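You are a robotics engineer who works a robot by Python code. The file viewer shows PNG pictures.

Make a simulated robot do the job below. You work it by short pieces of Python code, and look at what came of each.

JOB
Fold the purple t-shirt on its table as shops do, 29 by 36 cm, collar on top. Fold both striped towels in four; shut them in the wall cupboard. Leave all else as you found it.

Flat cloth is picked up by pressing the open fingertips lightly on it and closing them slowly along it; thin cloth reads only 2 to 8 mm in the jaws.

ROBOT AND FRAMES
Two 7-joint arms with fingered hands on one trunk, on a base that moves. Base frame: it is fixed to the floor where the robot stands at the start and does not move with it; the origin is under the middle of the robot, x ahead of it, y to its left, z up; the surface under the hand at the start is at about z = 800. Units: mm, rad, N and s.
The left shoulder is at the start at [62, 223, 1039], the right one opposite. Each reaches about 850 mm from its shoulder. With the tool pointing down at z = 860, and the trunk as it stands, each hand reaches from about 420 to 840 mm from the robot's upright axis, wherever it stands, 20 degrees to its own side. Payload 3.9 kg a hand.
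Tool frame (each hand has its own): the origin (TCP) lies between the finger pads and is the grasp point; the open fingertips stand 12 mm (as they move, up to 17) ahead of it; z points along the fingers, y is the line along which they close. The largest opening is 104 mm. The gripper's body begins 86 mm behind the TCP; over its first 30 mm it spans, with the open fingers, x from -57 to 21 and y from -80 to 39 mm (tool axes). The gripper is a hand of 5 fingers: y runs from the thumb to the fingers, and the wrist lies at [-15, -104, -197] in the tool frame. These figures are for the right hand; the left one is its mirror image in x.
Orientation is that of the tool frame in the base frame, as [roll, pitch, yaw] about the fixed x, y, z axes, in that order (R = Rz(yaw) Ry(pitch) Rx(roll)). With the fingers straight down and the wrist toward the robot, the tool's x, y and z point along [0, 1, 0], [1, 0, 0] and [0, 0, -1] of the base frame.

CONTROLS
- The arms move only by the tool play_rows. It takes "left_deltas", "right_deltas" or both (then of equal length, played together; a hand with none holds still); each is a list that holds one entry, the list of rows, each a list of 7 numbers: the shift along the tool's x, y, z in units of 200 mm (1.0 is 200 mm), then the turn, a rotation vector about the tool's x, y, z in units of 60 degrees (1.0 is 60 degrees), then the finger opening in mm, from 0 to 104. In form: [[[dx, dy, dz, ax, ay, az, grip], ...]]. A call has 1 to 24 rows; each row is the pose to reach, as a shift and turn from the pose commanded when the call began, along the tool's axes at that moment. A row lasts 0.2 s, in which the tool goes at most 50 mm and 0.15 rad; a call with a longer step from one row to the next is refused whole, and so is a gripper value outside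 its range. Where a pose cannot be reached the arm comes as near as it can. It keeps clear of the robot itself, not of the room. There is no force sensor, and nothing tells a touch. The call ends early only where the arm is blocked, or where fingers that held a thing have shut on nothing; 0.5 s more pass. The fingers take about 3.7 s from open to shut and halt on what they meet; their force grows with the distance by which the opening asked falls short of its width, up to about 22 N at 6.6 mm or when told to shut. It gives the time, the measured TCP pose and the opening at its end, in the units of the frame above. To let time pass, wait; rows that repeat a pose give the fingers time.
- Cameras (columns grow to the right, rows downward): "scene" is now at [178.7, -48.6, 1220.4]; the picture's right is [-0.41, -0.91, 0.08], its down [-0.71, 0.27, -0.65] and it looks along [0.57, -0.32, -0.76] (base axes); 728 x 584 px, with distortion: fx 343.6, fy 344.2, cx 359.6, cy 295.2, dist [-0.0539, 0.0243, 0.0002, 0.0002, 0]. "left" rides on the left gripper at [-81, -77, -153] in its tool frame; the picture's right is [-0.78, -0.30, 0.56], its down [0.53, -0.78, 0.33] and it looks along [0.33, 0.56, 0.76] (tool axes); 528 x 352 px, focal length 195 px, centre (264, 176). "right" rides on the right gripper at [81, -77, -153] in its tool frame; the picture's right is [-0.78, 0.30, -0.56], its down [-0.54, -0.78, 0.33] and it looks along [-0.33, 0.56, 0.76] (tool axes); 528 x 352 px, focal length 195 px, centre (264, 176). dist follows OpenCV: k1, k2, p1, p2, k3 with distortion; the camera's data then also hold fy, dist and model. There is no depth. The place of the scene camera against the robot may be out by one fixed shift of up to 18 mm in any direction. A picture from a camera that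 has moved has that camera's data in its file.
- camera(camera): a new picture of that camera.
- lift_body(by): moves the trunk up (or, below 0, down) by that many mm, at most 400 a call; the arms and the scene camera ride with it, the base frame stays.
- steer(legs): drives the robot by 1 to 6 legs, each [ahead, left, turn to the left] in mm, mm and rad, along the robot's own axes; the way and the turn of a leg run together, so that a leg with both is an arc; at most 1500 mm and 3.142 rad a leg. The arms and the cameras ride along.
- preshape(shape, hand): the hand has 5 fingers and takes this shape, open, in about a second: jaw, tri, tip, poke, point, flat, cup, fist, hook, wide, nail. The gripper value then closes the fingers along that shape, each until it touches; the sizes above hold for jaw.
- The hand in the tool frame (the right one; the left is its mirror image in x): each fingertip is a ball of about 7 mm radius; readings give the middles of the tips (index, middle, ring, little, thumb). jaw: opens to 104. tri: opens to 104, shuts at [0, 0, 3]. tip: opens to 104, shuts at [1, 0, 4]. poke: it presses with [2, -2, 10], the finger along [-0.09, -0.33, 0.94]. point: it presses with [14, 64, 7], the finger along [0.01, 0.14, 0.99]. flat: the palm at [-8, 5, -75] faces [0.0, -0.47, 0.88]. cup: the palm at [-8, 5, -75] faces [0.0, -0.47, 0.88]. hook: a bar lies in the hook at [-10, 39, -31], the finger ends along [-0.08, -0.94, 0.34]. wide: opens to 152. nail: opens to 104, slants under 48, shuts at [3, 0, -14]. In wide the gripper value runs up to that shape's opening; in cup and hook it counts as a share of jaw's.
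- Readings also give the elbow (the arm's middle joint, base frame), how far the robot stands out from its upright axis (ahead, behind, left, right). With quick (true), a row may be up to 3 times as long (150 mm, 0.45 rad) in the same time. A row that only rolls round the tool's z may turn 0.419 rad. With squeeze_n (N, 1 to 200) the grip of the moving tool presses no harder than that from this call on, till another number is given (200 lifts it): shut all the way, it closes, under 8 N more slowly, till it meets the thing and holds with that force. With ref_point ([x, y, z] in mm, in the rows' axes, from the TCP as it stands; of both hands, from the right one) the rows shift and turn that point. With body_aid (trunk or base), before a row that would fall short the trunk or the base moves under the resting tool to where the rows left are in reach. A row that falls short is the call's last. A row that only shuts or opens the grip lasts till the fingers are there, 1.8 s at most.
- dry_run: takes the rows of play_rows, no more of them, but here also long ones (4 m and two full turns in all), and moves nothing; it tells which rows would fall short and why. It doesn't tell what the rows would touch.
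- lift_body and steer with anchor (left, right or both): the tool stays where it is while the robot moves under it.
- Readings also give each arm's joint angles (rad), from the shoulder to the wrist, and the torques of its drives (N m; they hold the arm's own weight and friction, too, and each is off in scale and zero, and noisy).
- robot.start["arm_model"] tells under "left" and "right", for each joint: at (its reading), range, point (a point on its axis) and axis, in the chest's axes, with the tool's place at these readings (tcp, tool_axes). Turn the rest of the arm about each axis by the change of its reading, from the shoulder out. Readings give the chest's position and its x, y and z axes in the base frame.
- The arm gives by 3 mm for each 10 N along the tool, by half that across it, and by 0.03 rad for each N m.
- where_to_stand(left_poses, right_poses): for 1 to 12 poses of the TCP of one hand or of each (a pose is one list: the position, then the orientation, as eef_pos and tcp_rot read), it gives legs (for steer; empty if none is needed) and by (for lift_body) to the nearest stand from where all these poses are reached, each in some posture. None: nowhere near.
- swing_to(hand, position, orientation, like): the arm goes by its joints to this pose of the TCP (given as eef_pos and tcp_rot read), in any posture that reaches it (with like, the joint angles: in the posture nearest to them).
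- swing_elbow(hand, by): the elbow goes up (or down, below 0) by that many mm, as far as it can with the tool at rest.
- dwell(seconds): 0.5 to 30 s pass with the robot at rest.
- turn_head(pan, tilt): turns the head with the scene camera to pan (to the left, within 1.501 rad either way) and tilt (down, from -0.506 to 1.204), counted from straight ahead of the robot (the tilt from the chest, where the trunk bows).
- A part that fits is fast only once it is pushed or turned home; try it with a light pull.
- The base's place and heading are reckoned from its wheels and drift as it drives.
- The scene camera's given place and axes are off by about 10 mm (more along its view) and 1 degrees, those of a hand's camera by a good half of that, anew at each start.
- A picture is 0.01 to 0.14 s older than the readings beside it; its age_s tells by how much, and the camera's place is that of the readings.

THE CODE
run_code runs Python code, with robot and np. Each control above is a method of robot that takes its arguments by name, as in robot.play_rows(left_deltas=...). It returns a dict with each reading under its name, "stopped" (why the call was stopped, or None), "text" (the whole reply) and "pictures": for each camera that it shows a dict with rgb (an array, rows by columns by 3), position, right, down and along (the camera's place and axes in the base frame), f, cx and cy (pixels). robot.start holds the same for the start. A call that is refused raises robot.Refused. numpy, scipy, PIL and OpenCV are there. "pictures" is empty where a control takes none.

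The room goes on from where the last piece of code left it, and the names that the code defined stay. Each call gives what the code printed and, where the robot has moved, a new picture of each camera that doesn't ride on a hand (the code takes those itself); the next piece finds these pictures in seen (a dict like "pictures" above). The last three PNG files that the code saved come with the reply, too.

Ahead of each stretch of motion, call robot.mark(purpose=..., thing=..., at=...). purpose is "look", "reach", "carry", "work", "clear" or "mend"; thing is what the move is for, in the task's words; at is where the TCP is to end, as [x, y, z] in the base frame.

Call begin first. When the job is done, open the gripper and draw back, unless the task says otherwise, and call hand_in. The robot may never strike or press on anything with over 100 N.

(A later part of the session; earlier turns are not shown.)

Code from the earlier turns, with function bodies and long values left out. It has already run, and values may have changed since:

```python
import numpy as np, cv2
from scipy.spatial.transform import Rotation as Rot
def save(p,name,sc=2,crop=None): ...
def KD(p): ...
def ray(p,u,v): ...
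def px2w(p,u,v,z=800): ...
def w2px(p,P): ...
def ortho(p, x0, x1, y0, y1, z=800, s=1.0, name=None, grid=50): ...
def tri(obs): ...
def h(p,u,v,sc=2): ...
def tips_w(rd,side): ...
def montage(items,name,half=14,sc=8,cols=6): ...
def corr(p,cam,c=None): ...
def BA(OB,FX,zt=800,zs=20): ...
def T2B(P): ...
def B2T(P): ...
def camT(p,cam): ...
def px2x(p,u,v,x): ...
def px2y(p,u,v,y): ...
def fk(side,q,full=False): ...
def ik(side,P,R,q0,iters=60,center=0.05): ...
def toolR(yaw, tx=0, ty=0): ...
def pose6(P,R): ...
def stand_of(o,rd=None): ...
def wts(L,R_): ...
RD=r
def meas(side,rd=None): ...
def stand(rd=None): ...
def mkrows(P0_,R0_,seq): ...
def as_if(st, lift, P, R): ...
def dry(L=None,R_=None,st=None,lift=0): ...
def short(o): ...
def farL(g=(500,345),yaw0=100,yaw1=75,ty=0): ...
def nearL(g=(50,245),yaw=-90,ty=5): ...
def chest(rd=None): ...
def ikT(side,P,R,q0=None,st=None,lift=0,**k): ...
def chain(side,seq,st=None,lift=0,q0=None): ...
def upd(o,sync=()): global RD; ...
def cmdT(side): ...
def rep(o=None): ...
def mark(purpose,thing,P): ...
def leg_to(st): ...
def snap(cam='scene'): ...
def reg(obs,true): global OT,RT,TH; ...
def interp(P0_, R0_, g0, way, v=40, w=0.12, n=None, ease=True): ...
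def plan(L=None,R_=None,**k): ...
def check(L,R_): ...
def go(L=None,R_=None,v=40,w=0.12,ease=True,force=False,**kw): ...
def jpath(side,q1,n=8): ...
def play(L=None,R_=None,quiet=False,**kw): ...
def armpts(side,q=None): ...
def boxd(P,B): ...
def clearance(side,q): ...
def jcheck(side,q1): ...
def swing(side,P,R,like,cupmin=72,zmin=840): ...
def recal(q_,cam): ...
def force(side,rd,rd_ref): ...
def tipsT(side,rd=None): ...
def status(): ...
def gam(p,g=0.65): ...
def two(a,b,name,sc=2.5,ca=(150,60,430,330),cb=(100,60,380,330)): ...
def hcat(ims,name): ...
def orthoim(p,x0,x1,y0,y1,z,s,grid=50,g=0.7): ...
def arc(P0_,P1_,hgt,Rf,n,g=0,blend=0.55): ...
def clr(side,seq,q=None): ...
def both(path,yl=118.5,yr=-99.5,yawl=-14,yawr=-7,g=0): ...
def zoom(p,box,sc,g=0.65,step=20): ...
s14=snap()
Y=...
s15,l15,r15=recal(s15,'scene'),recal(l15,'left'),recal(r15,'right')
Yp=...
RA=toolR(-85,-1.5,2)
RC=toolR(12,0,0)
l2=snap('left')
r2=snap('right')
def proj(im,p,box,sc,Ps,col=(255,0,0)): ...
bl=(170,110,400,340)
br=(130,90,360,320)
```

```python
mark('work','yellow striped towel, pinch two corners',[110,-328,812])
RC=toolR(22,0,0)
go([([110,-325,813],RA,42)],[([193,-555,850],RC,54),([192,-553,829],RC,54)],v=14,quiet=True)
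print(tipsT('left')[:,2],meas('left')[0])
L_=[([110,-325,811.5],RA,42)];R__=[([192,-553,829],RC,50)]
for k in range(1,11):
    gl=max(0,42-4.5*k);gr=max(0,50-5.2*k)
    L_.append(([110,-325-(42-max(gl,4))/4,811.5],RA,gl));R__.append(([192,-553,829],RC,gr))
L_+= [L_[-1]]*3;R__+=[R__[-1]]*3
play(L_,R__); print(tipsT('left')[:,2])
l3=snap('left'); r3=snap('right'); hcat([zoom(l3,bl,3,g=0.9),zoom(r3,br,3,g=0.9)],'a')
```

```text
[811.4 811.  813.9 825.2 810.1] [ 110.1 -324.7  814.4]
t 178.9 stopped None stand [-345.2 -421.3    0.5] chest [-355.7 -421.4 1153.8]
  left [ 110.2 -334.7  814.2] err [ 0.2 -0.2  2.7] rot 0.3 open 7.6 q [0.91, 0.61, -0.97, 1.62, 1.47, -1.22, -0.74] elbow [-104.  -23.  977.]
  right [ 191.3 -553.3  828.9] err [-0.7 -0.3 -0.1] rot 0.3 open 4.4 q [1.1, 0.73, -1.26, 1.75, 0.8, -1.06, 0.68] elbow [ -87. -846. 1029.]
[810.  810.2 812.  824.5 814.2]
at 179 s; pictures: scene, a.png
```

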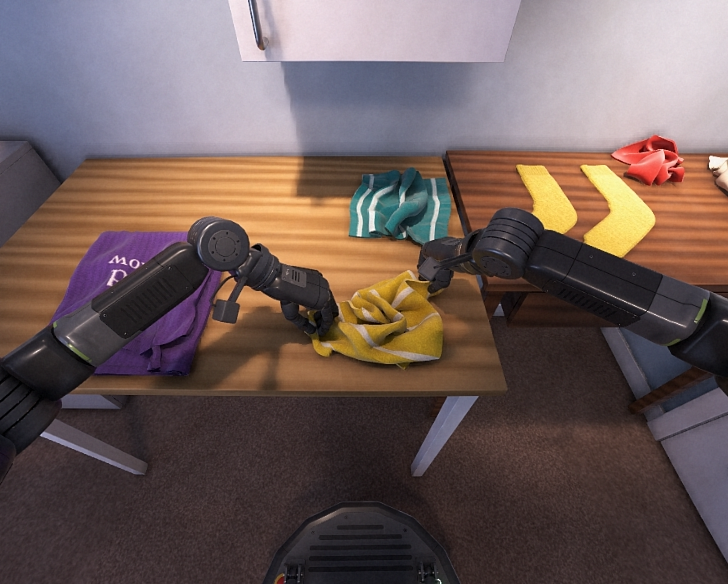

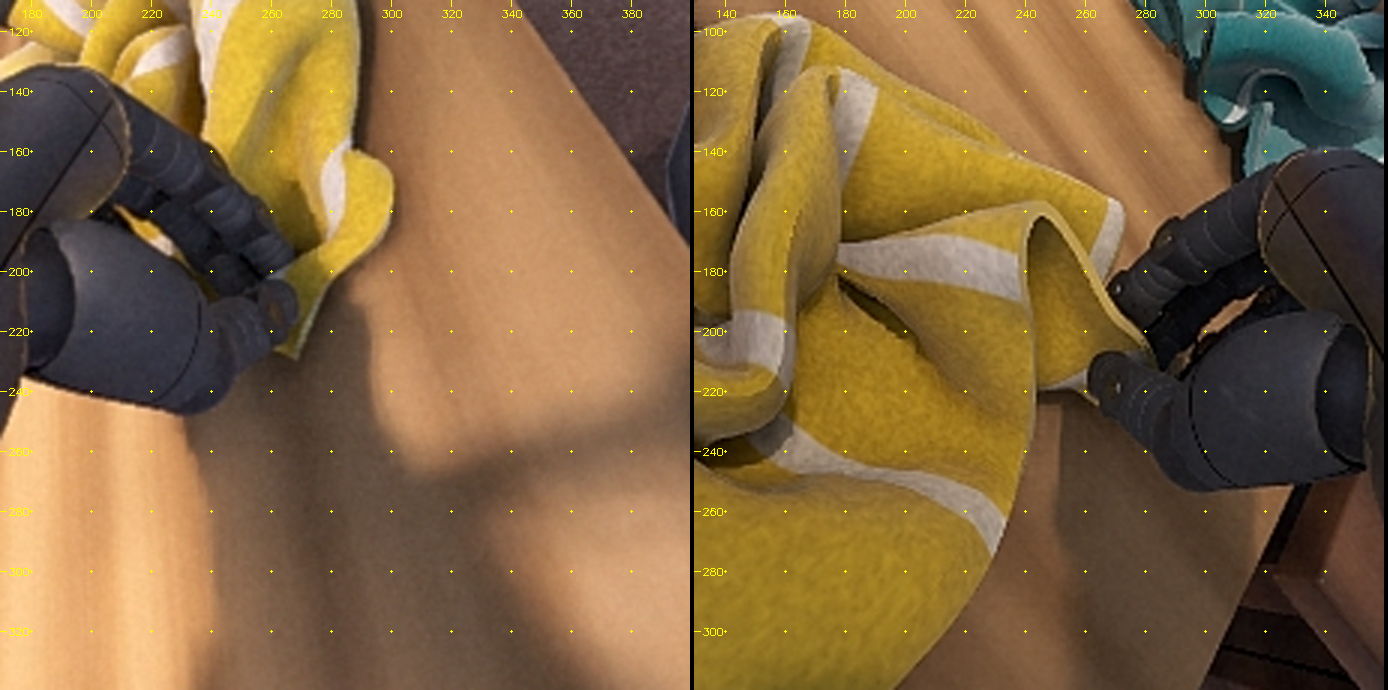

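```python
mark('work','yellow striped towel, lift and spread',[170,-610,1085])
go([([125,-318,870],toolR(-82,0,0),0),([155,-265,990],toolR(-70,0,-3),0),([170,-232,1085],toolR(-60,0,-8),0)],
   [([190,-560,885],toolR(25,0,0),0),([178,-590,995],toolR(35,0,-3),0),([170,-610,1085],toolR(42,0,-8),0)],v=26)
s16=snap(); l3=snap('left'); r3=snap('right'); save(np.hstack([gam(l3,0.9),gam(r3,0.9)]),'a',sc=1.4)
```

```text
t 182.4 stopped None stand [-345.3 -421.3    0.5] chest [-355.5 -421.2 1154.6]
  left [ 169.4 -231.2 1085. ] err [-0.6  0.8  0. ] rot 0.2 open 5.3 q [1.34, 0.79, -0.75, 1.72, 1.5, -1.48, -0.28] elbow [ -86.   27. 1100.]
  right [ 170.1 -609.2 1085.5] err [0.1 0.8 0.5] rot 0.2 open 3.0 q [1.5, 0.93, -1.02, 1.86, 1.42, -1.3, 0.14] elbow [-104. -895. 1138.]
at 183 s; pictures: scene, a.png
```

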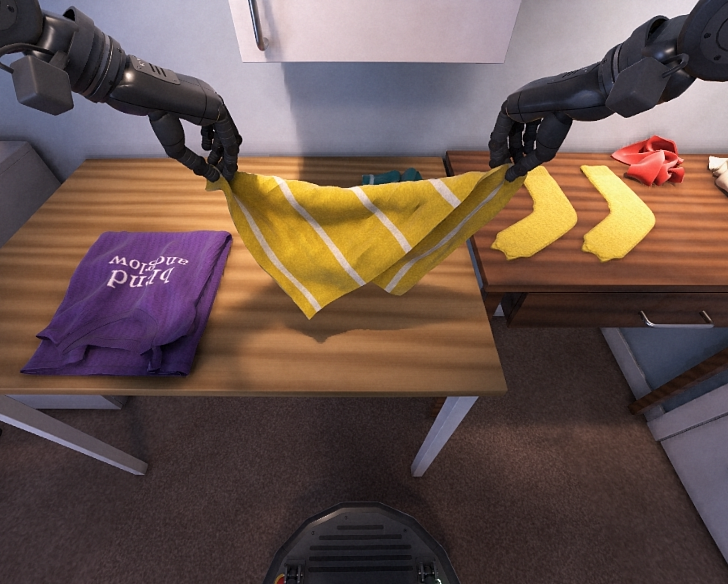

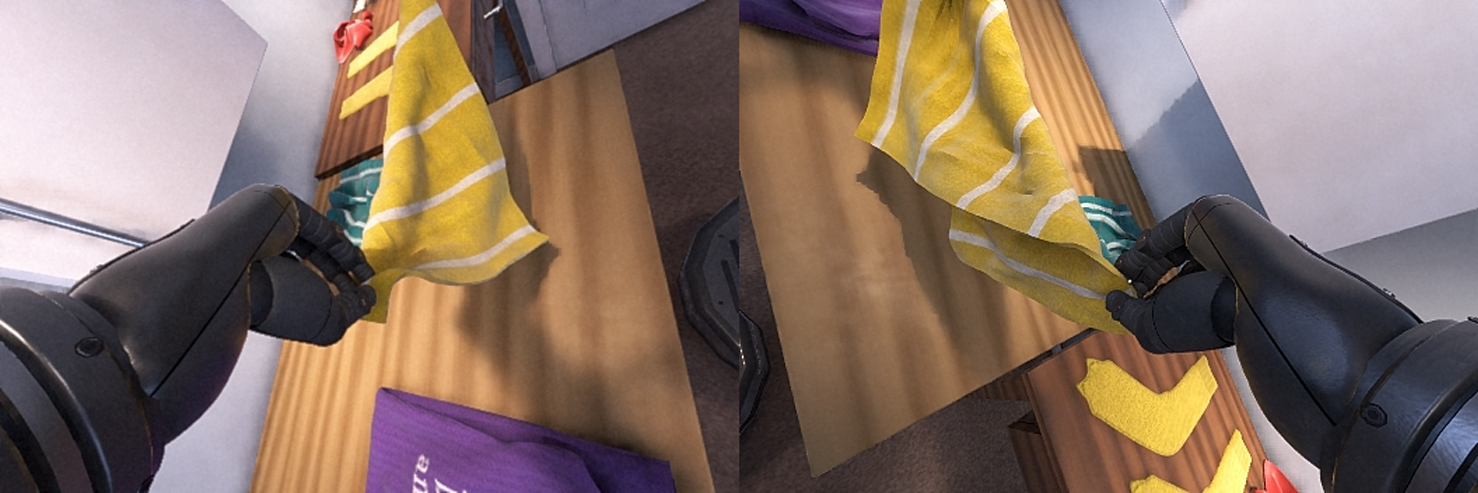

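```python
Bp,e=tri([(s16,309,319),h(l3,547,241,1.4),h(r3,855-739,135,1.4)]); print('B',Bp,e)
print('D',tri([(s16,399,295),h(r3,950-739,250,1.4)]))
mark('work','yellow striped towel, lay corner B out',[262,-240,850])
dz=Bp[2]-806; dx=70-Bp[0]
xl=170+dx; print(dx,dz)
go([([xl,-235,1085-dz*0.6],toolR(-60,0,-6),0),([xl+25,-236,1085-dz-25],toolR(-60,0,-5),0),([xl+110,-238,940],toolR(-60,0,-3),0),([262,-240,850],toolR(-60,0,0),0)],
   [([xl,-610,1085-dz*0.6],toolR(42,0,-6),0),([xl+25,-610,1085-dz-25],toolR(42,0,-5),0),([xl+105,-610,945],toolR(42,0,-3),0),([245,-608,872],toolR(42,0,0),0)],v=26)
s16=snap(); hcat([orthoim(s16,-40,450,-720,-100,803,1.5)],'a')
```

```text
B [  92.  -335.   875.4] [1.6187204077880537, 1.0446332454816711, 0.9888943072425767]
D (array([ 150.8, -484.1,  862.8]), [1.641006285310581, 1.6410062853107497])
-21.96246304529896 69.39783281568305
t 186.1 stopped None stand [-345.2 -421.3    0.5] chest [-354.2 -421.3 1153.5]
  left [ 262.3 -239.7  849.8] err [ 0.3  0.3 -0.2] rot 0.3 open 5.3 q [1.1, 0.54, -0.88, 1.14, 1.4, -1.2, -0.71] elbow [ -64.  -41. 1017.]
  right [ 244.7 -607.4  871.9] err [-0.3  0.6 -0.1] rot 0.2 open 3.0 q [1.2, 0.75, -1.15, 1.45, 1.32, -1.0, -0.12] elbow [ -80. -852. 1055.]
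at 186 s; pictures: scene, a.png
```

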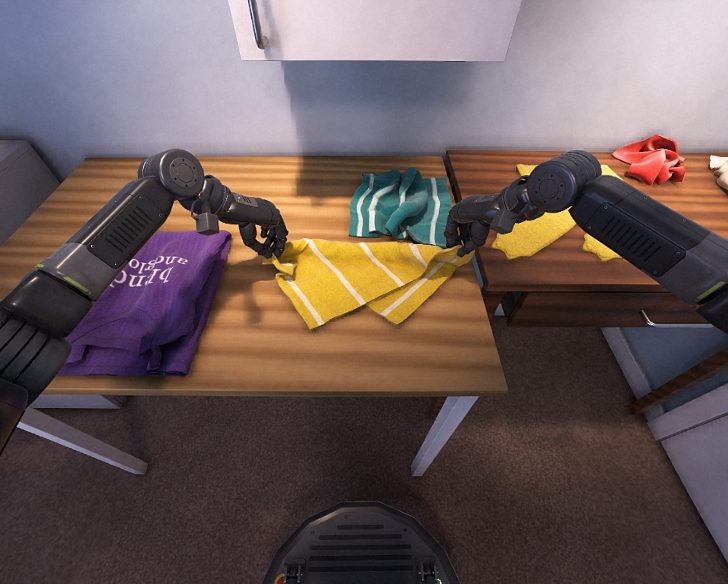

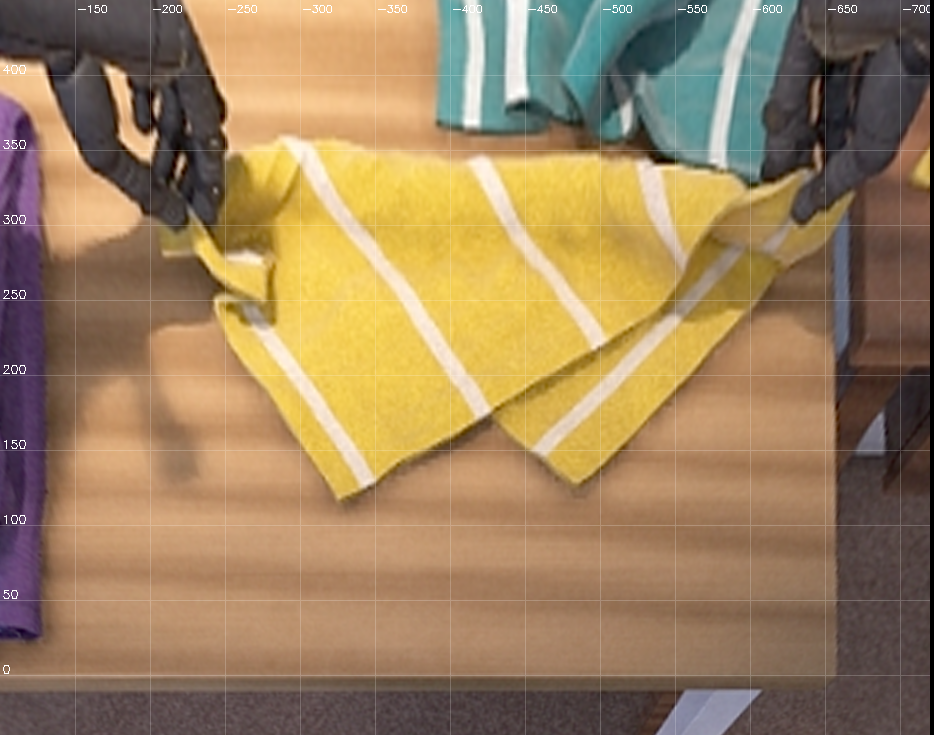

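```python
mark('reach','yellow striped towel, corner B',[155,-326,812])
RB=toolR(30,0,0)
go([([262,-236,848],toolR(-60,0,0),22),([255,-230,885],toolR(-52,0,0),36),([190,-290,885],toolR(-5,0,0),42),([155,-326,838],RB,42)],None,v=30,w=0.13)
l2=snap('left')
im=orthoim(l2,80,260,-420,-240,803,3.5,grid=20)
for P in tipsT('left'): cv2.circle(im,(int((-240-P[1])*3.5),int((260-P[0])*3.5)),24,(255,0,0),1)
hcat([im],'a')
```

```text
t 191.5 stopped None stand [-345.2 -421.3    0.5] chest [-354.6 -422.  1153.4]
  left [ 155.1 -325.2  838. ] err [0.1 0.8 0. ] rot 0.2 open 42.3 q [0.92, 0.34, -1.06, 1.79, 0.26, -1.89, 1.47] elbow [ -75. -102.  953.]
  right [ 244.8 -608.3  871.7] err [-0.2 -0.3 -0.3] rot 0.2 open 3.0 q [1.2, 0.75, -1.15, 1.45, 1.32, -1.0, -0.12] elbow [ -80. -851. 1055.]
at 192 s; pictures: scene, a.png
```

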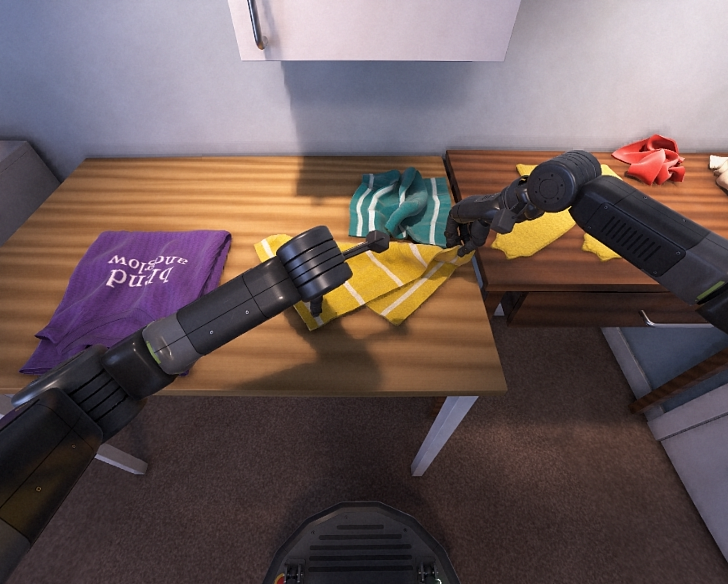

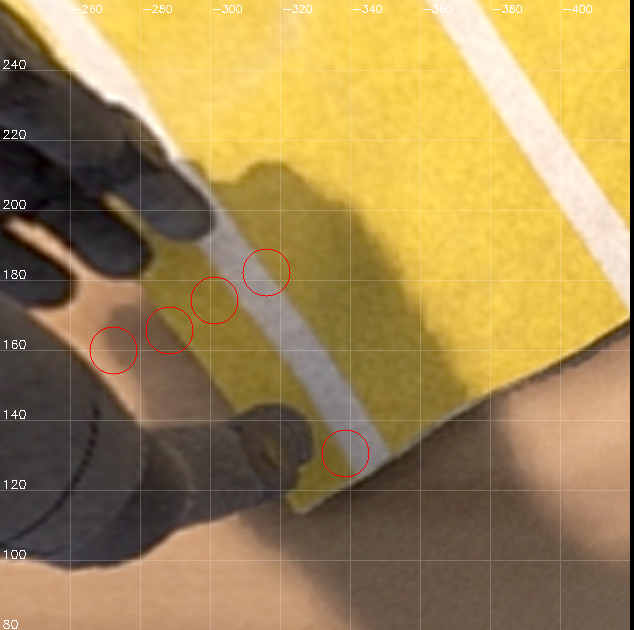

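```python
def pinch(L=None,R_=None,z=811.5,shift=0.0,g0=None):
    # L/R_: (xy, R, opening, shift) ; shift>0 moves the TCP toward the fingers while closing
    out={}
    for side,a in (('left',L),('right',R_)):
        if a is None: continue
        P,R,g,sh=a; P=np.array(P,float); zc=cmdT(side)[0][2]
        seq=[([P[0],P[1],zz],R,g) for zz in np.linspace(zc,P[2]+3,4)[1:]]+[(P,R,g)]*2
        d=np.array([*R[:2,1],0])
        for k in range(1,11):
            gg=max(0,g-g/9.3*k); seq.append((P+d*sh*(g-max(gg,5))/2,R,gg))
        out[side]=seq+[seq[-1]]*3
    return play(out.get('left'),out.get('right'))
mark('work','yellow striped towel, lift by its long edge',[150,-240,1085])
pinch(([154,-327,811.5],toolR(30,1,0)@Rot.from_euler('x',0).as_matrix(),42,0.3))
print(tipsT('left')[:,2])
if RD['left_opening']>2:
    go([([157,-315,860],toolR(22,0,0),0),([160,-275,970],toolR(5,0,-4),0),([160,-245,1085],toolR(-8,0,-10),0)],
       [([235,-608,900],toolR(38,0,0),0),([195,-606,990],toolR(28,0,-4),0),([160,-603,1085],toolR(15,0,-10),0)],v=26)
s16=snap(); l3=snap('left'); r3=snap('right'); save(np.hstack([gam(l3,0.9),gam(r3,0.9)]),'a',sc=1.4)
```

```text
t 195.8 stopped None stand [-345.2 -421.3    0.5] chest [-355.5 -422.3 1154. ]
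  left [ 159.2 -323.8  813.8] err [0.4 0.4 2.3] rot 0.3 open 6.2 q [0.9, 0.34, -1.1, 1.74, 0.23, -1.83, 1.48] elbow [ -79. -103.  949.]
  right [ 244.6 -608.4  871.7] err [-0.4 -0.4 -0.3] rot 0.2 open 3.0 q [1.2, 0.75, -1.15, 1.44, 1.32, -1.0, -0.12] elbow [ -80. -851. 1055.]
[811.1 811.6 813.  826.  813.1]
t 199.7 stopped None stand [-345.2 -421.3    0.5] chest [-355.2 -421.4 1154. ]
  left [ 159.3 -243.9 1084.8] err [-0.7  1.1 -0.2] rot 0.1 open 4.6 q [1.27, 0.7, -0.72, 2.06, 0.86, -1.75, 0.78] elbow [ -72.    4. 1075.]
  right [ 160.4 -602.8 1084.8] err [ 0.4  0.2 -0.2] rot 0.4 open 3.0 q [1.51, 0.91, -1.04, 2.05, 1.08, -1.46, 0.78] elbow [ -97. -890. 1138.]
at 200 s; pictures: scene, a.png
```

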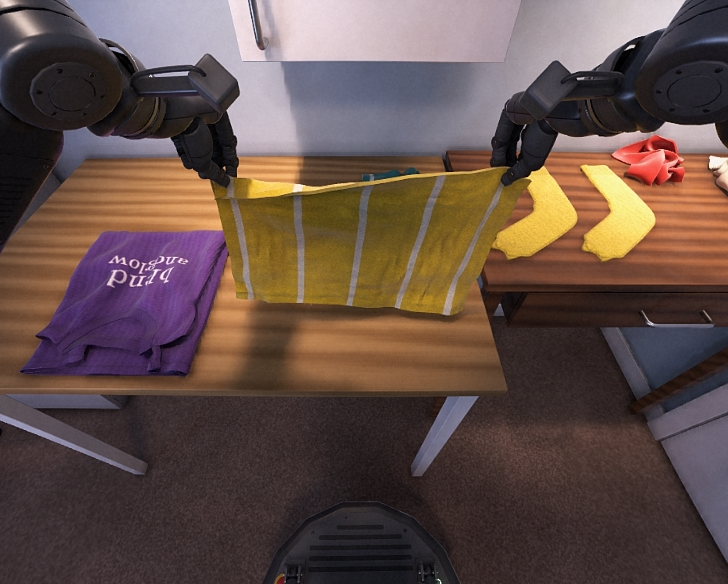

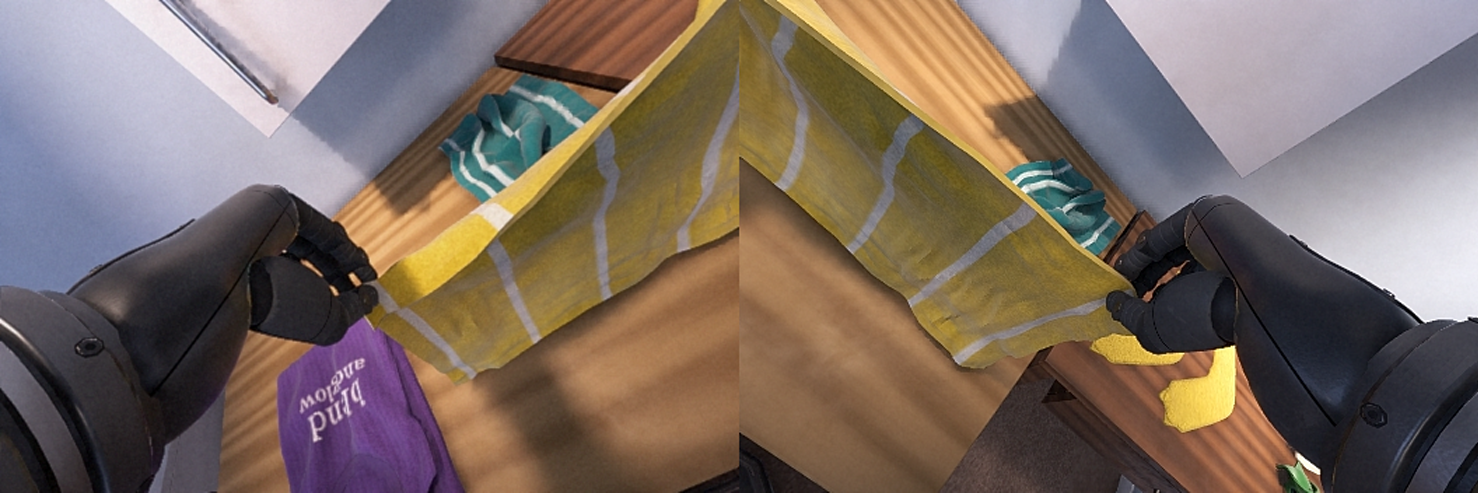

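```python
def show(d):
    out={}
    for k,o in d.items():
        P,e=tri(o); out[k]=P; print(k,P,np.array(e))
    return out
hb=show({'b1':[(s16,251,298),h(l3,473,376,1.4)],'b2':[(s16,300,303),h(l3,536,341,1.4),h(r3,782-739,190,1.4)],'b3':[(s16,349,305),h(l3,605,297,1.4),h(r3,852-739,248,1.4)],
'b4':[(s16,398,308),h(l3,683,251,1.4),h(r3,910-739,305,1.4)],'b5':[(s16,446,314),h(r3,955-739,362,1.4)],
't2':[(s16,298,193),h(l3,503,223,1.4)],'t3':[(s16,367,186),h(l3,603,130,1.4),h(r3,912-739,118,1.4)],'t4':[(s16,441,176),h(r3,1030-739,205,1.4)]})
hcat([zoom(s16,(190,140,550,330),3.6,g=0.8)],'a')
```

```text
b1 [ 146.7 -225.4  856.5] [0.3 0.3]
b2 [ 150.6 -309.4  834.6] [1.6 1.8 1.4]
b3 [ 151.8 -397.8  830.5] [1.  1.4 1.9]
b4 [ 150.3 -486.7  822.2] [0.3 0.3 0.3]
b5 [ 134.  -572.8  825.6] [0.5 0.5]
t2 [ 138.7 -342.2 1080.3] [1.9 1.9]
t3 [ 164.3 -425.5 1064.7] [5.4 4.5 1.8]
t4 [ 159.5 -518.2 1090. ] [0.7 0.7]
at 200 s; pictures: a.png
```

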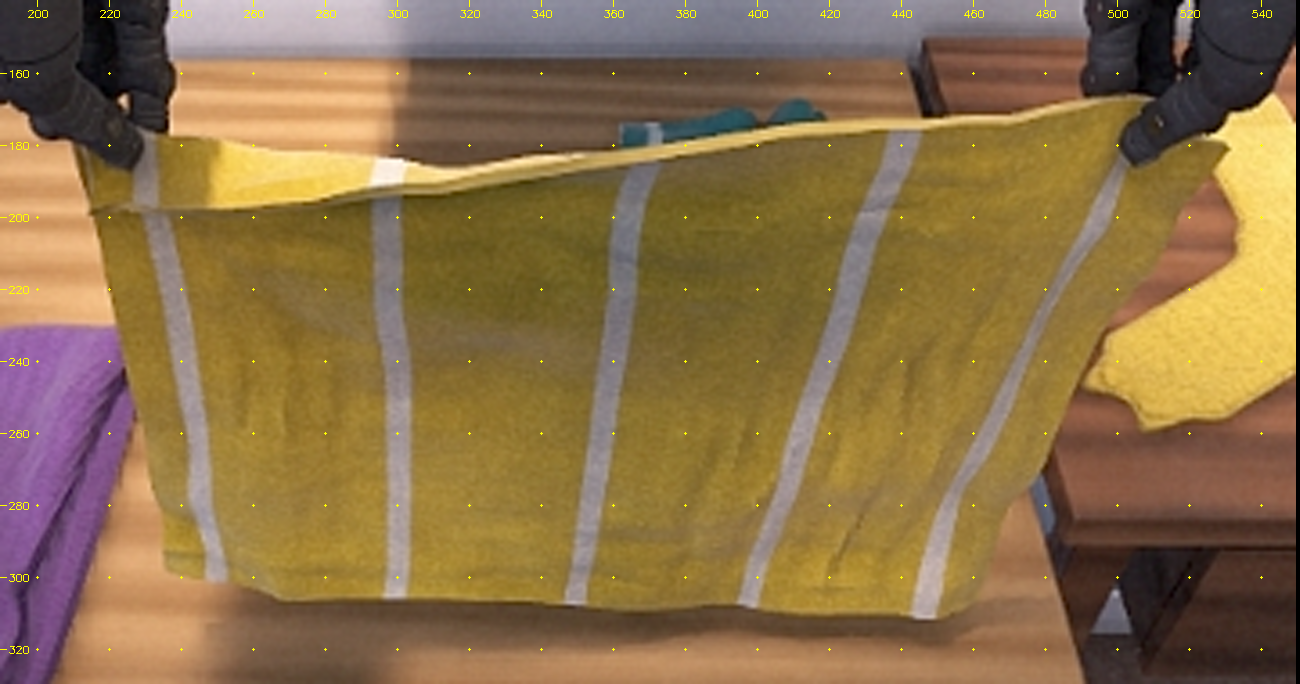

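```python
mark('work','yellow striped towel, first fold',[222,-588,905])
def pair(path,yl,yr,dzl=0,dzr=0,dxl=0,dxr=0,yawl=-8,yawr=10,g=0):
    return [([x+dxl,yl,z+dzl],toolR(yawl,0,ty),g) for x,z,ty in path],[([x+dxr,yr,z+dzr],toolR(yawr,0,ty),g) for x,z,ty in path]
a,b=pair([(85,1085,-4),(58,1070,0),(78,1048,0),(125,1005,0),(178,952,0),(220,908,0)],-226,-588,dzl=-25)
go(a,b,v=24)
s16=snap(); l3=snap('left'); r3=snap('right'); save(np.hstack([gam(l3,0.9),gam(r3,0.9)]),'a',sc=1.4)
hcat([orthoim(s16,-40,400,-720,-100,803,1.5)],'b')
```

```text
t 204.0 stopped None stand [-345.2 -421.3    0.5] chest [-354.4 -421.  1153.9]
  left [ 219.8 -225.3  883.2] err [-0.2  0.7  0.2] rot 0.4 open 4.6 q [1.02, 0.71, -0.94, 1.72, 0.75, -1.31, 0.67] elbow [-101.    5. 1014.]
  right [ 219.9 -587.2  907.7] err [-0.1  0.8 -0.3] rot 0.3 open 3.0 q [1.26, 0.75, -1.22, 1.75, 0.87, -1.25, 0.8] elbow [ -75. -852. 1069.]
at 204 s; pictures: scene, a.png, b.png
```

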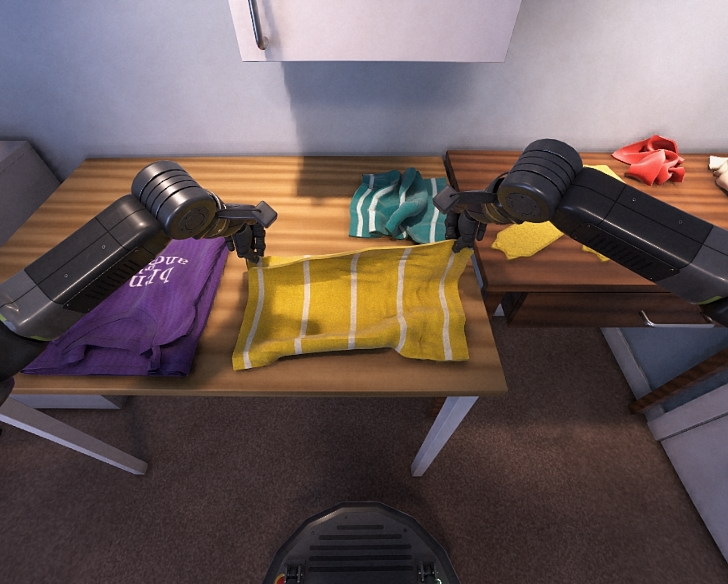

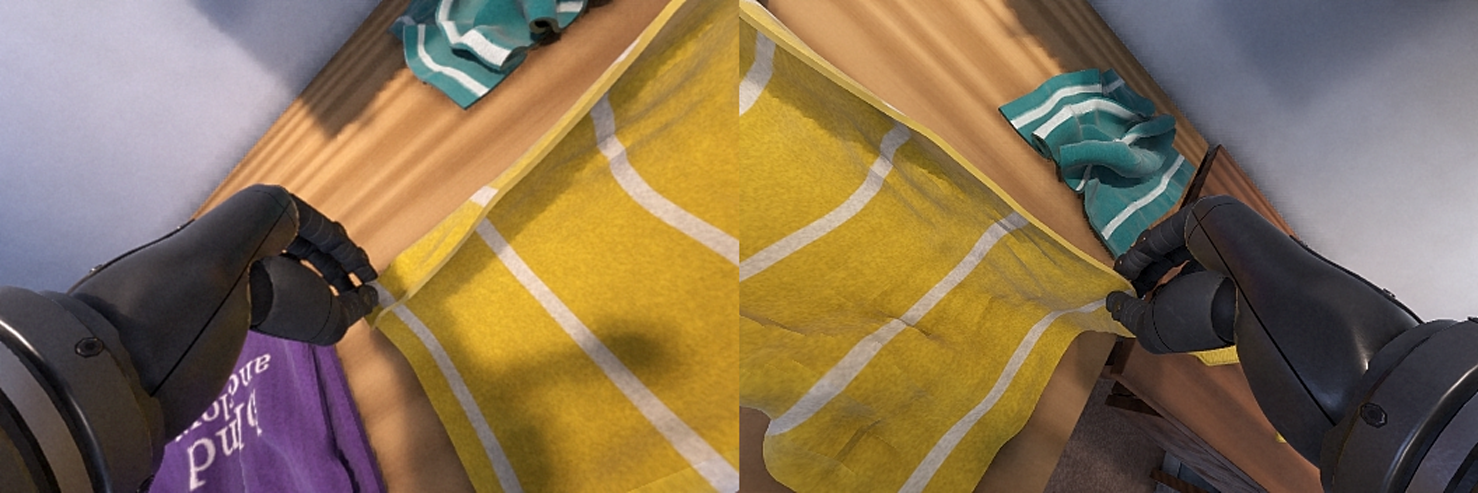

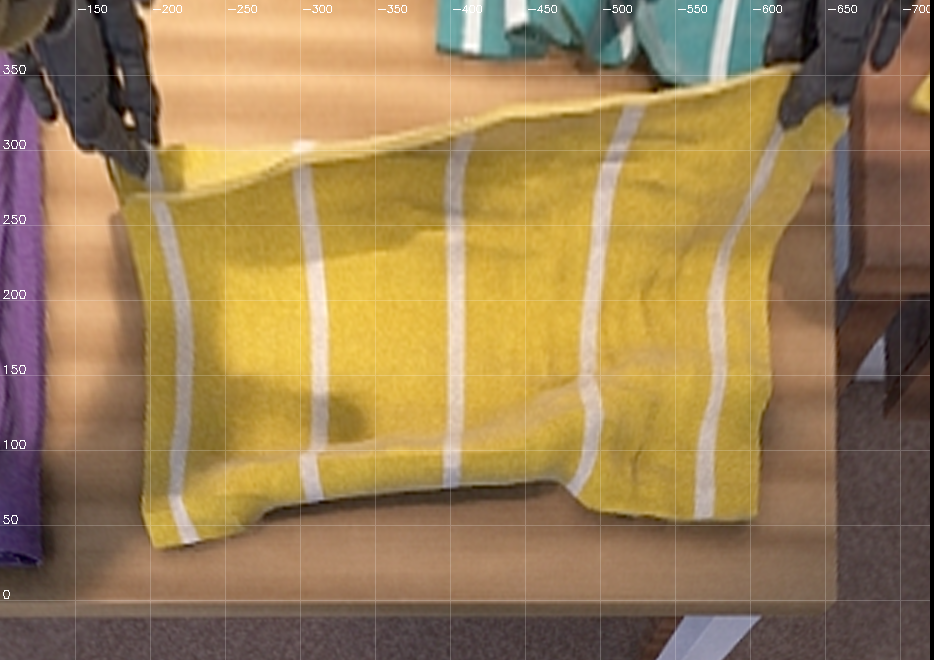

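```python
a,b=pair([(250,915,0),(275,922,0)],-226,-588,dzl=-25,dxl=6)
go(a,b,v=16)
s16=snap()
hcat([orthoim(s16,-40,400,-720,-100,803,1.3)],'b')
```

```text
t 206.0 stopped None stand [-345.2 -421.3    0.5] chest [-354.4 -421.1 1153.8]
  left [ 280.3 -225.   897.5] err [-0.7  1.   0.5] rot 0.3 open 4.6 q [1.13, 0.58, -0.94, 1.45, 0.78, -1.26, 0.53] elbow [ -66.  -28. 1027.]
  right [ 274.8 -587.2  921.9] err [-0.2  0.8 -0.1] rot 0.3 open 3.0 q [1.34, 0.64, -1.22, 1.5, 0.94, -1.2, 0.67] elbow [ -50. -823. 1080.]
at 206 s; pictures: scene, b.png
```

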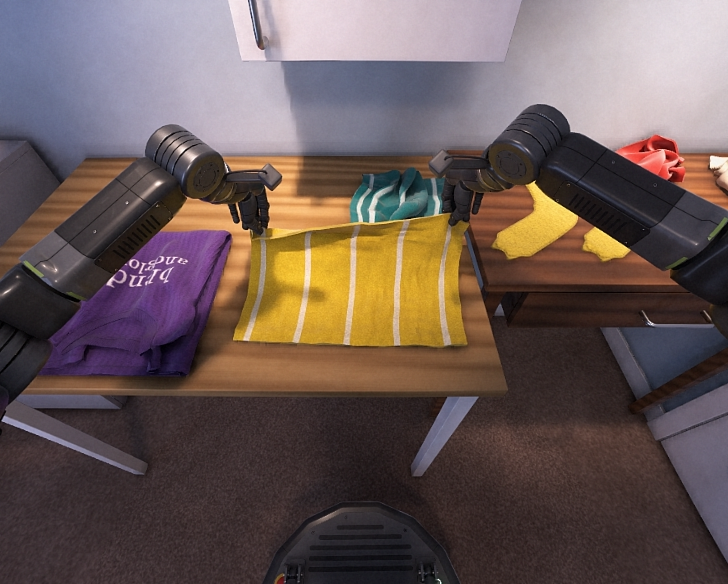

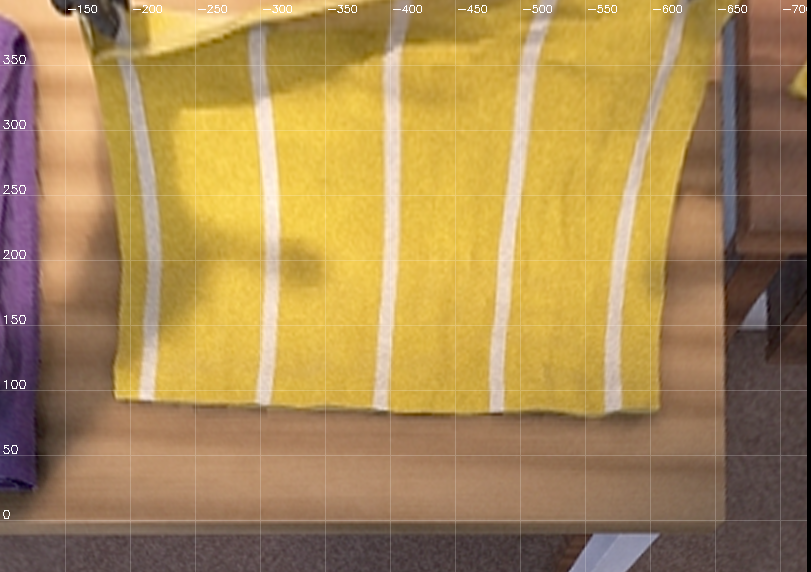

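```python
go([([235,-220,908],toolR(-6,0,-2),0),([190,-215,876],toolR(-4,0,-5),0),([146,-212,834],toolR(-3,0,-8),0)],
   [([225,-581,935],toolR(8,0,-5),0),([168,-574,890],toolR(5,0,-14),0),([112,-570,838],toolR(3,0,-22),0)],v=20)
s16=snap(); l3=snap('left'); r3=snap('right')
hcat([orthoim(l3,40,280,-400,-160,806,2.6,grid=20,g=0.9),orthoim(r3,40,280,-630,-390,806,2.6,grid=20,g=0.9)],'a')
hcat([orthoim(s16,-40,400,-720,-100,806,1.3)],'b')
```

```text
t 210.0 stopped None stand [-345.2 -421.3    0.5] chest [-356.1 -421.  1153.9]
  left [ 146.7 -211.   834.3] err [0.7 1.  0.3] rot 0.1 open 4.6 q [0.74, 0.88, -0.95, 2.05, 0.42, -1.22, 0.98] elbow [-172.   45.  989.]
  right [ 111.8 -569.5  838.5] err [-0.2  0.5  0.5] rot 0.2 open 3.0 q [0.89, 0.87, -1.4, 2.24, -0.05, -1.33, 1.43] elbow [-143. -881. 1004.]
at 210 s; pictures: scene, a.png, b.png
```

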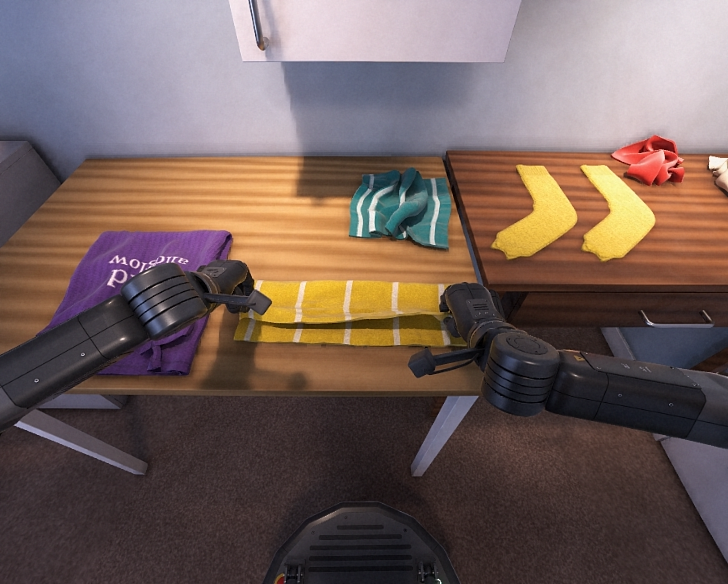

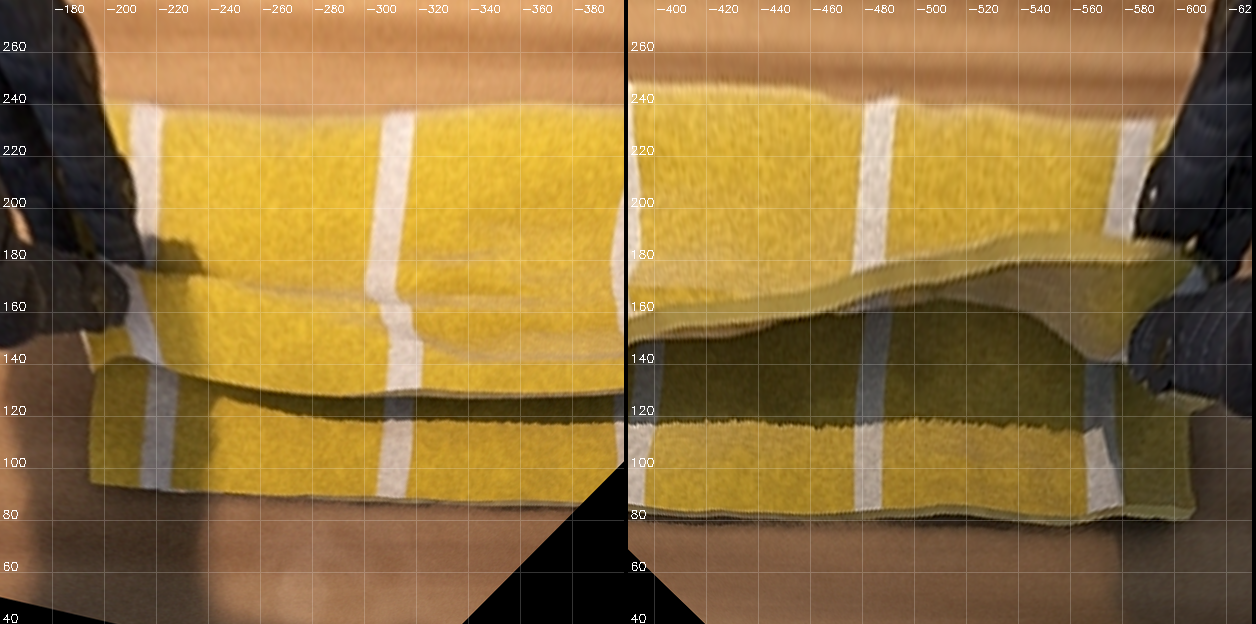

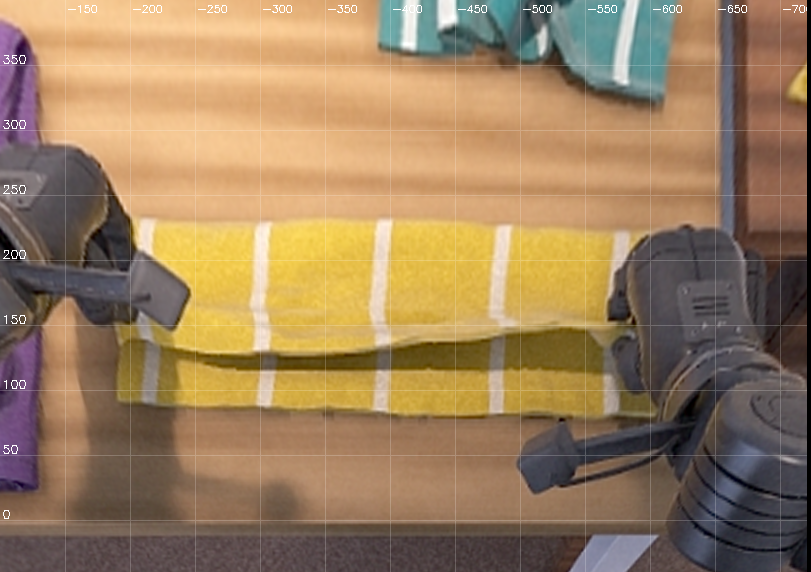

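```python
go([([132,-213,821],toolR(-3,0,-8),0)],[([97,-570,822],toolR(3,0,-24),0)],v=10,quiet=True)
mark('clear','yellow striped towel',[110,-600,920])
go([([130,-213,823],toolR(-3,0,-8),14),([124,-211,838],toolR(-3,0,-8),28),([120,-200,880],toolR(-15,0,-4),36),([130,-200,925],toolR(-35,0,0),42)],
   [([94,-570,824],toolR(3,0,-24),14),([84,-571,836],toolR(3,0,-20),28),([84,-585,880],toolR(15,0,-8),36),([110,-610,925],toolR(30,0,0),42)],v=20)
s16=snap(); l3=snap('left'); r3=snap('right')
hcat([orthoim(s16,-40,400,-720,-100,806,1.5)],'b'); save(np.hstack([gam(l3,0.9),gam(r3,0.9)]),'a',sc=1.4)
```

```text
t 214.8 stopped None stand [-345.2 -421.3    0.5] chest [-355.9 -421.  1154.1]
  left [ 130.6 -198.7  925.4] err [0.6 1.3 0.4] rot 0.3 open 40.7 q [1.01, 1.02, -0.9, 1.98, 1.2, -1.17, 0.22] elbow [-164.   75. 1057.]
  right [ 109.7 -610.   924.6] err [-0.3 -0.  -0.4] rot 0.2 open 41.2 q [1.29, 1.08, -1.27, 2.12, 1.11, -1.09, 0.56] elbow [-149. -922. 1101.]
at 215 s; pictures: scene, b.png, a.png
```

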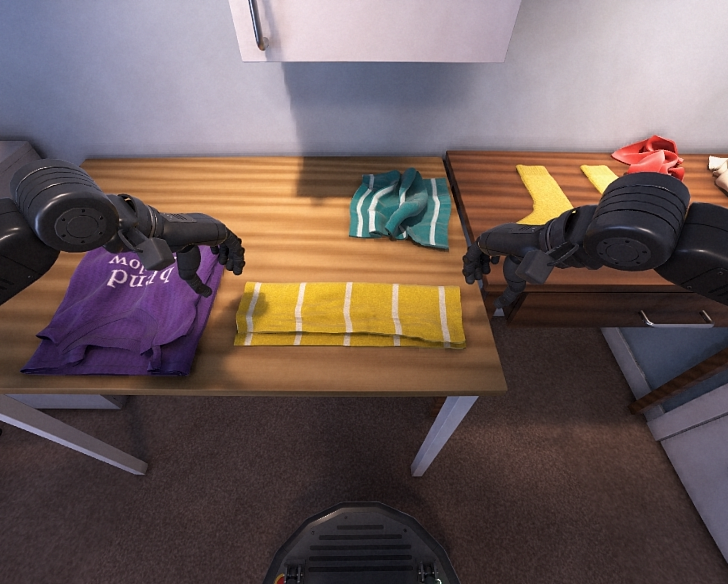

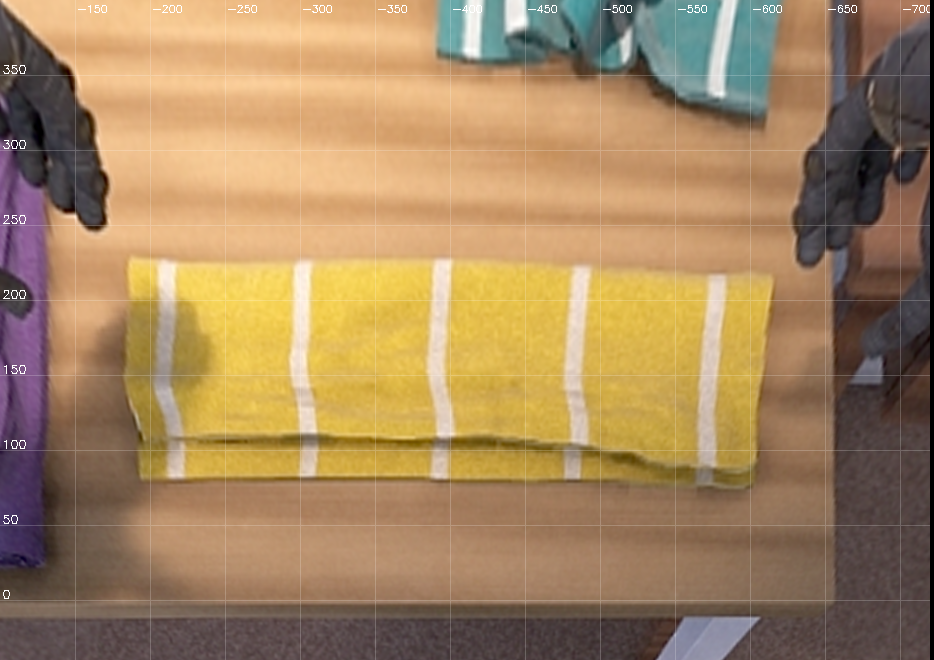

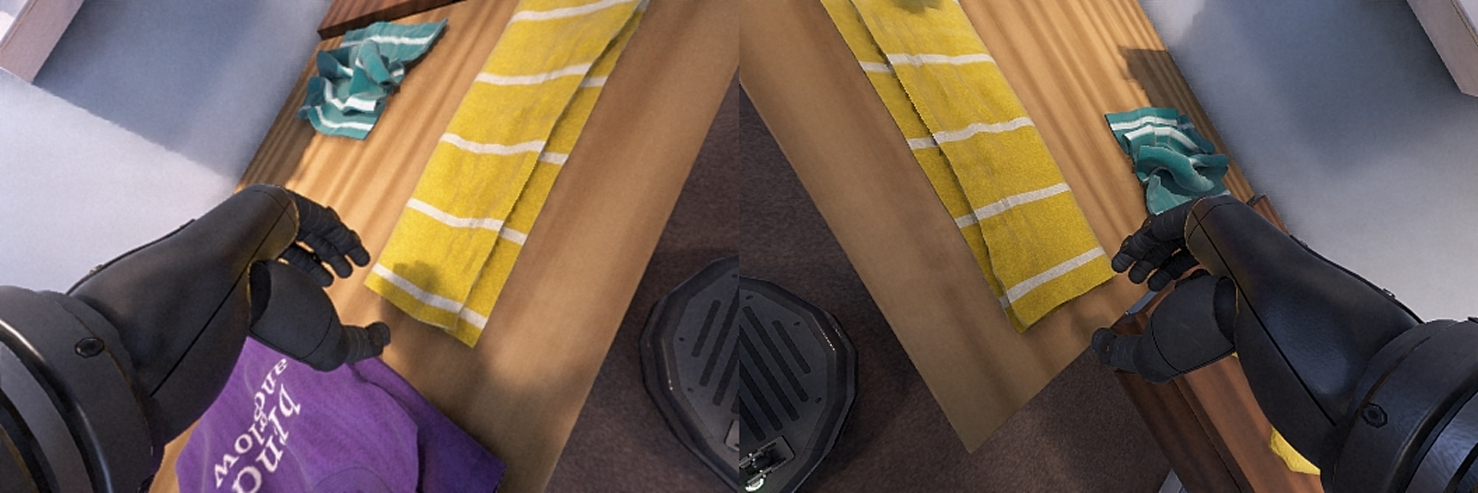

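```python
hcat([zoom(s16,(225,270,315,360),7,g=0.9),zoom(l3,(250,140,380,260),5.3,g=1.1)],'a')
```

```text
at 215 s; pictures: a.png
```

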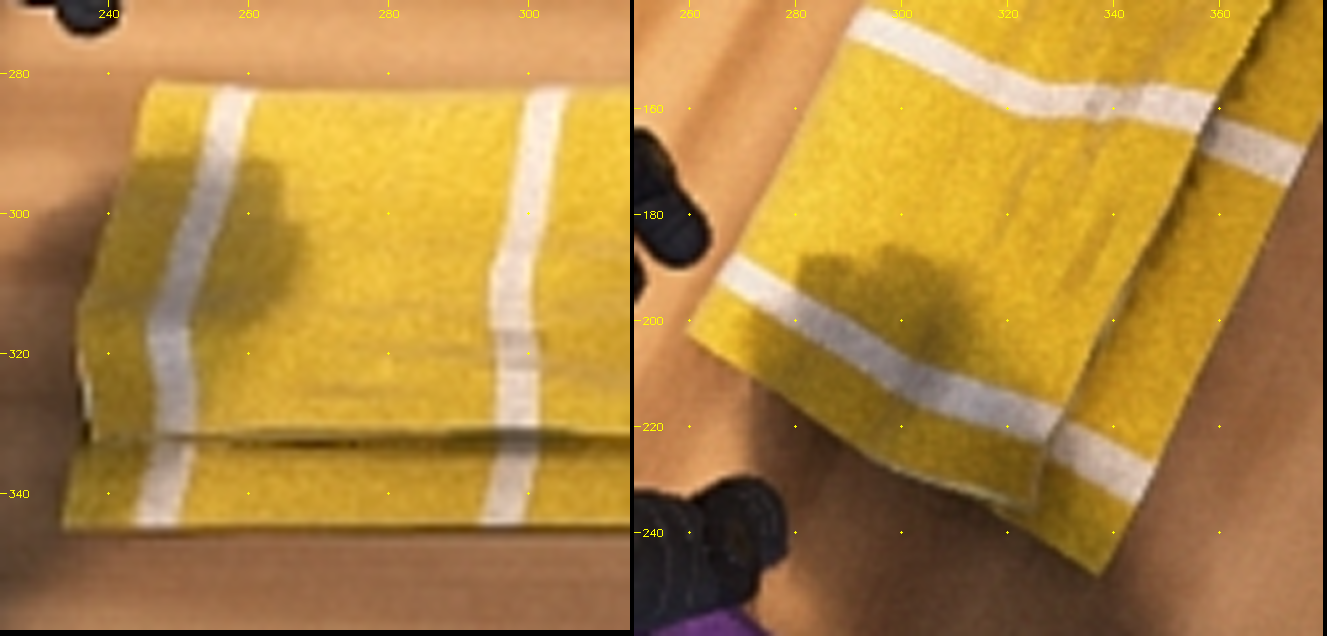

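```python
mark('mend','yellow striped towel, match the edges',[112,-222,822])
Rn=toolR(-3,0,0)
go([([135,-220,860],toolR(-10,0,0),42),([136,-222,819.5],Rn,42)],None,v=22,quiet=True)
play([([136,-222,819.5],Rn,g) for g in [37,32,27,22,17,12,7,2,0,0,0]],None)
l4=snap('left'); hcat([zoom(l4,bl,3,g=1.0)],'a')
```

```text
t 219.5 stopped None stand [-345.2 -421.3    0.5] chest [-355.9 -421.5 1153.7]
  left [ 136.6 -221.6  820.2] err [0.6 0.4 0.7] rot 0.1 open 7.6 q [0.82, 0.85, -1.02, 2.0, 0.56, -1.29, 0.96] elbow [-154.   37.  994.]
  right [ 109.7 -610.4  924.6] err [-0.3 -0.4 -0.4] rot 0.3 open 41.2 q [1.29, 1.08, -1.27, 2.12, 1.11, -1.09, 0.56] elbow [-149. -922. 1101.]
at 220 s; pictures: scene, a.png
```

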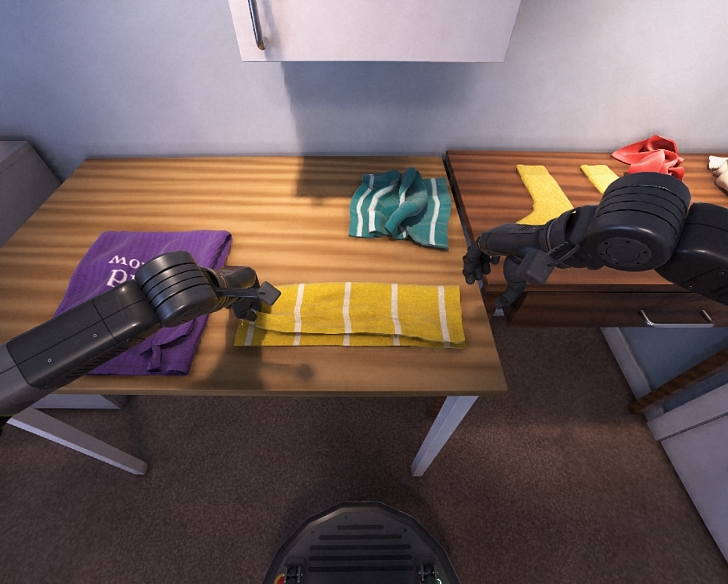

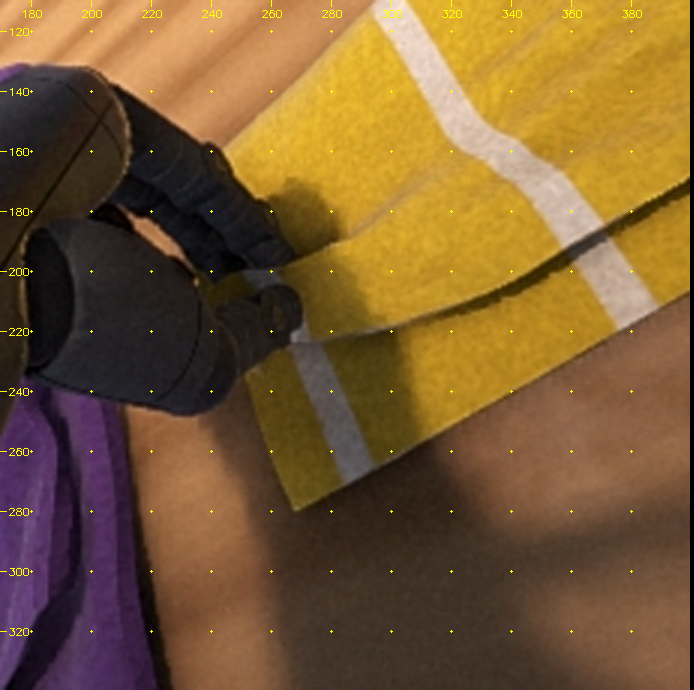

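```python
go([([122,-222,825],Rn,0),([110,-222,823],Rn,0)],None,v=8,quiet=True)
mark('clear','yellow striped towel',[140,-260,900])
go([([110,-222,826],Rn,14),([110,-222,840],Rn,28),([115,-215,880],toolR(-20,0,0),38),([135,-205,915],toolR(-45,0,0),44)],None,v=20)
s16=snap(); l3=snap('left'); r3=snap('right')
hcat([orthoim(s16,-40,400,-720,-100,806,1.5)],'b')
```

```text
t 224.2 stopped None stand [-345.2 -421.3    0.5] chest [-355.8 -421.  1154.3]
  left [ 135.8 -204.1  915.3] err [0.8 0.9 0.3] rot 0.2 open 43.5 q [1.03, 1.0, -0.94, 1.9, 1.34, -1.13, -0.03] elbow [-158.   72. 1057.]
  right [ 109.8 -610.1  924.5] err [-0.2 -0.1 -0.5] rot 0.2 open 41.2 q [1.29, 1.08, -1.27, 2.12, 1.11, -1.09, 0.56] elbow [-149. -922. 1101.]
at 224 s; pictures: scene, b.png
```

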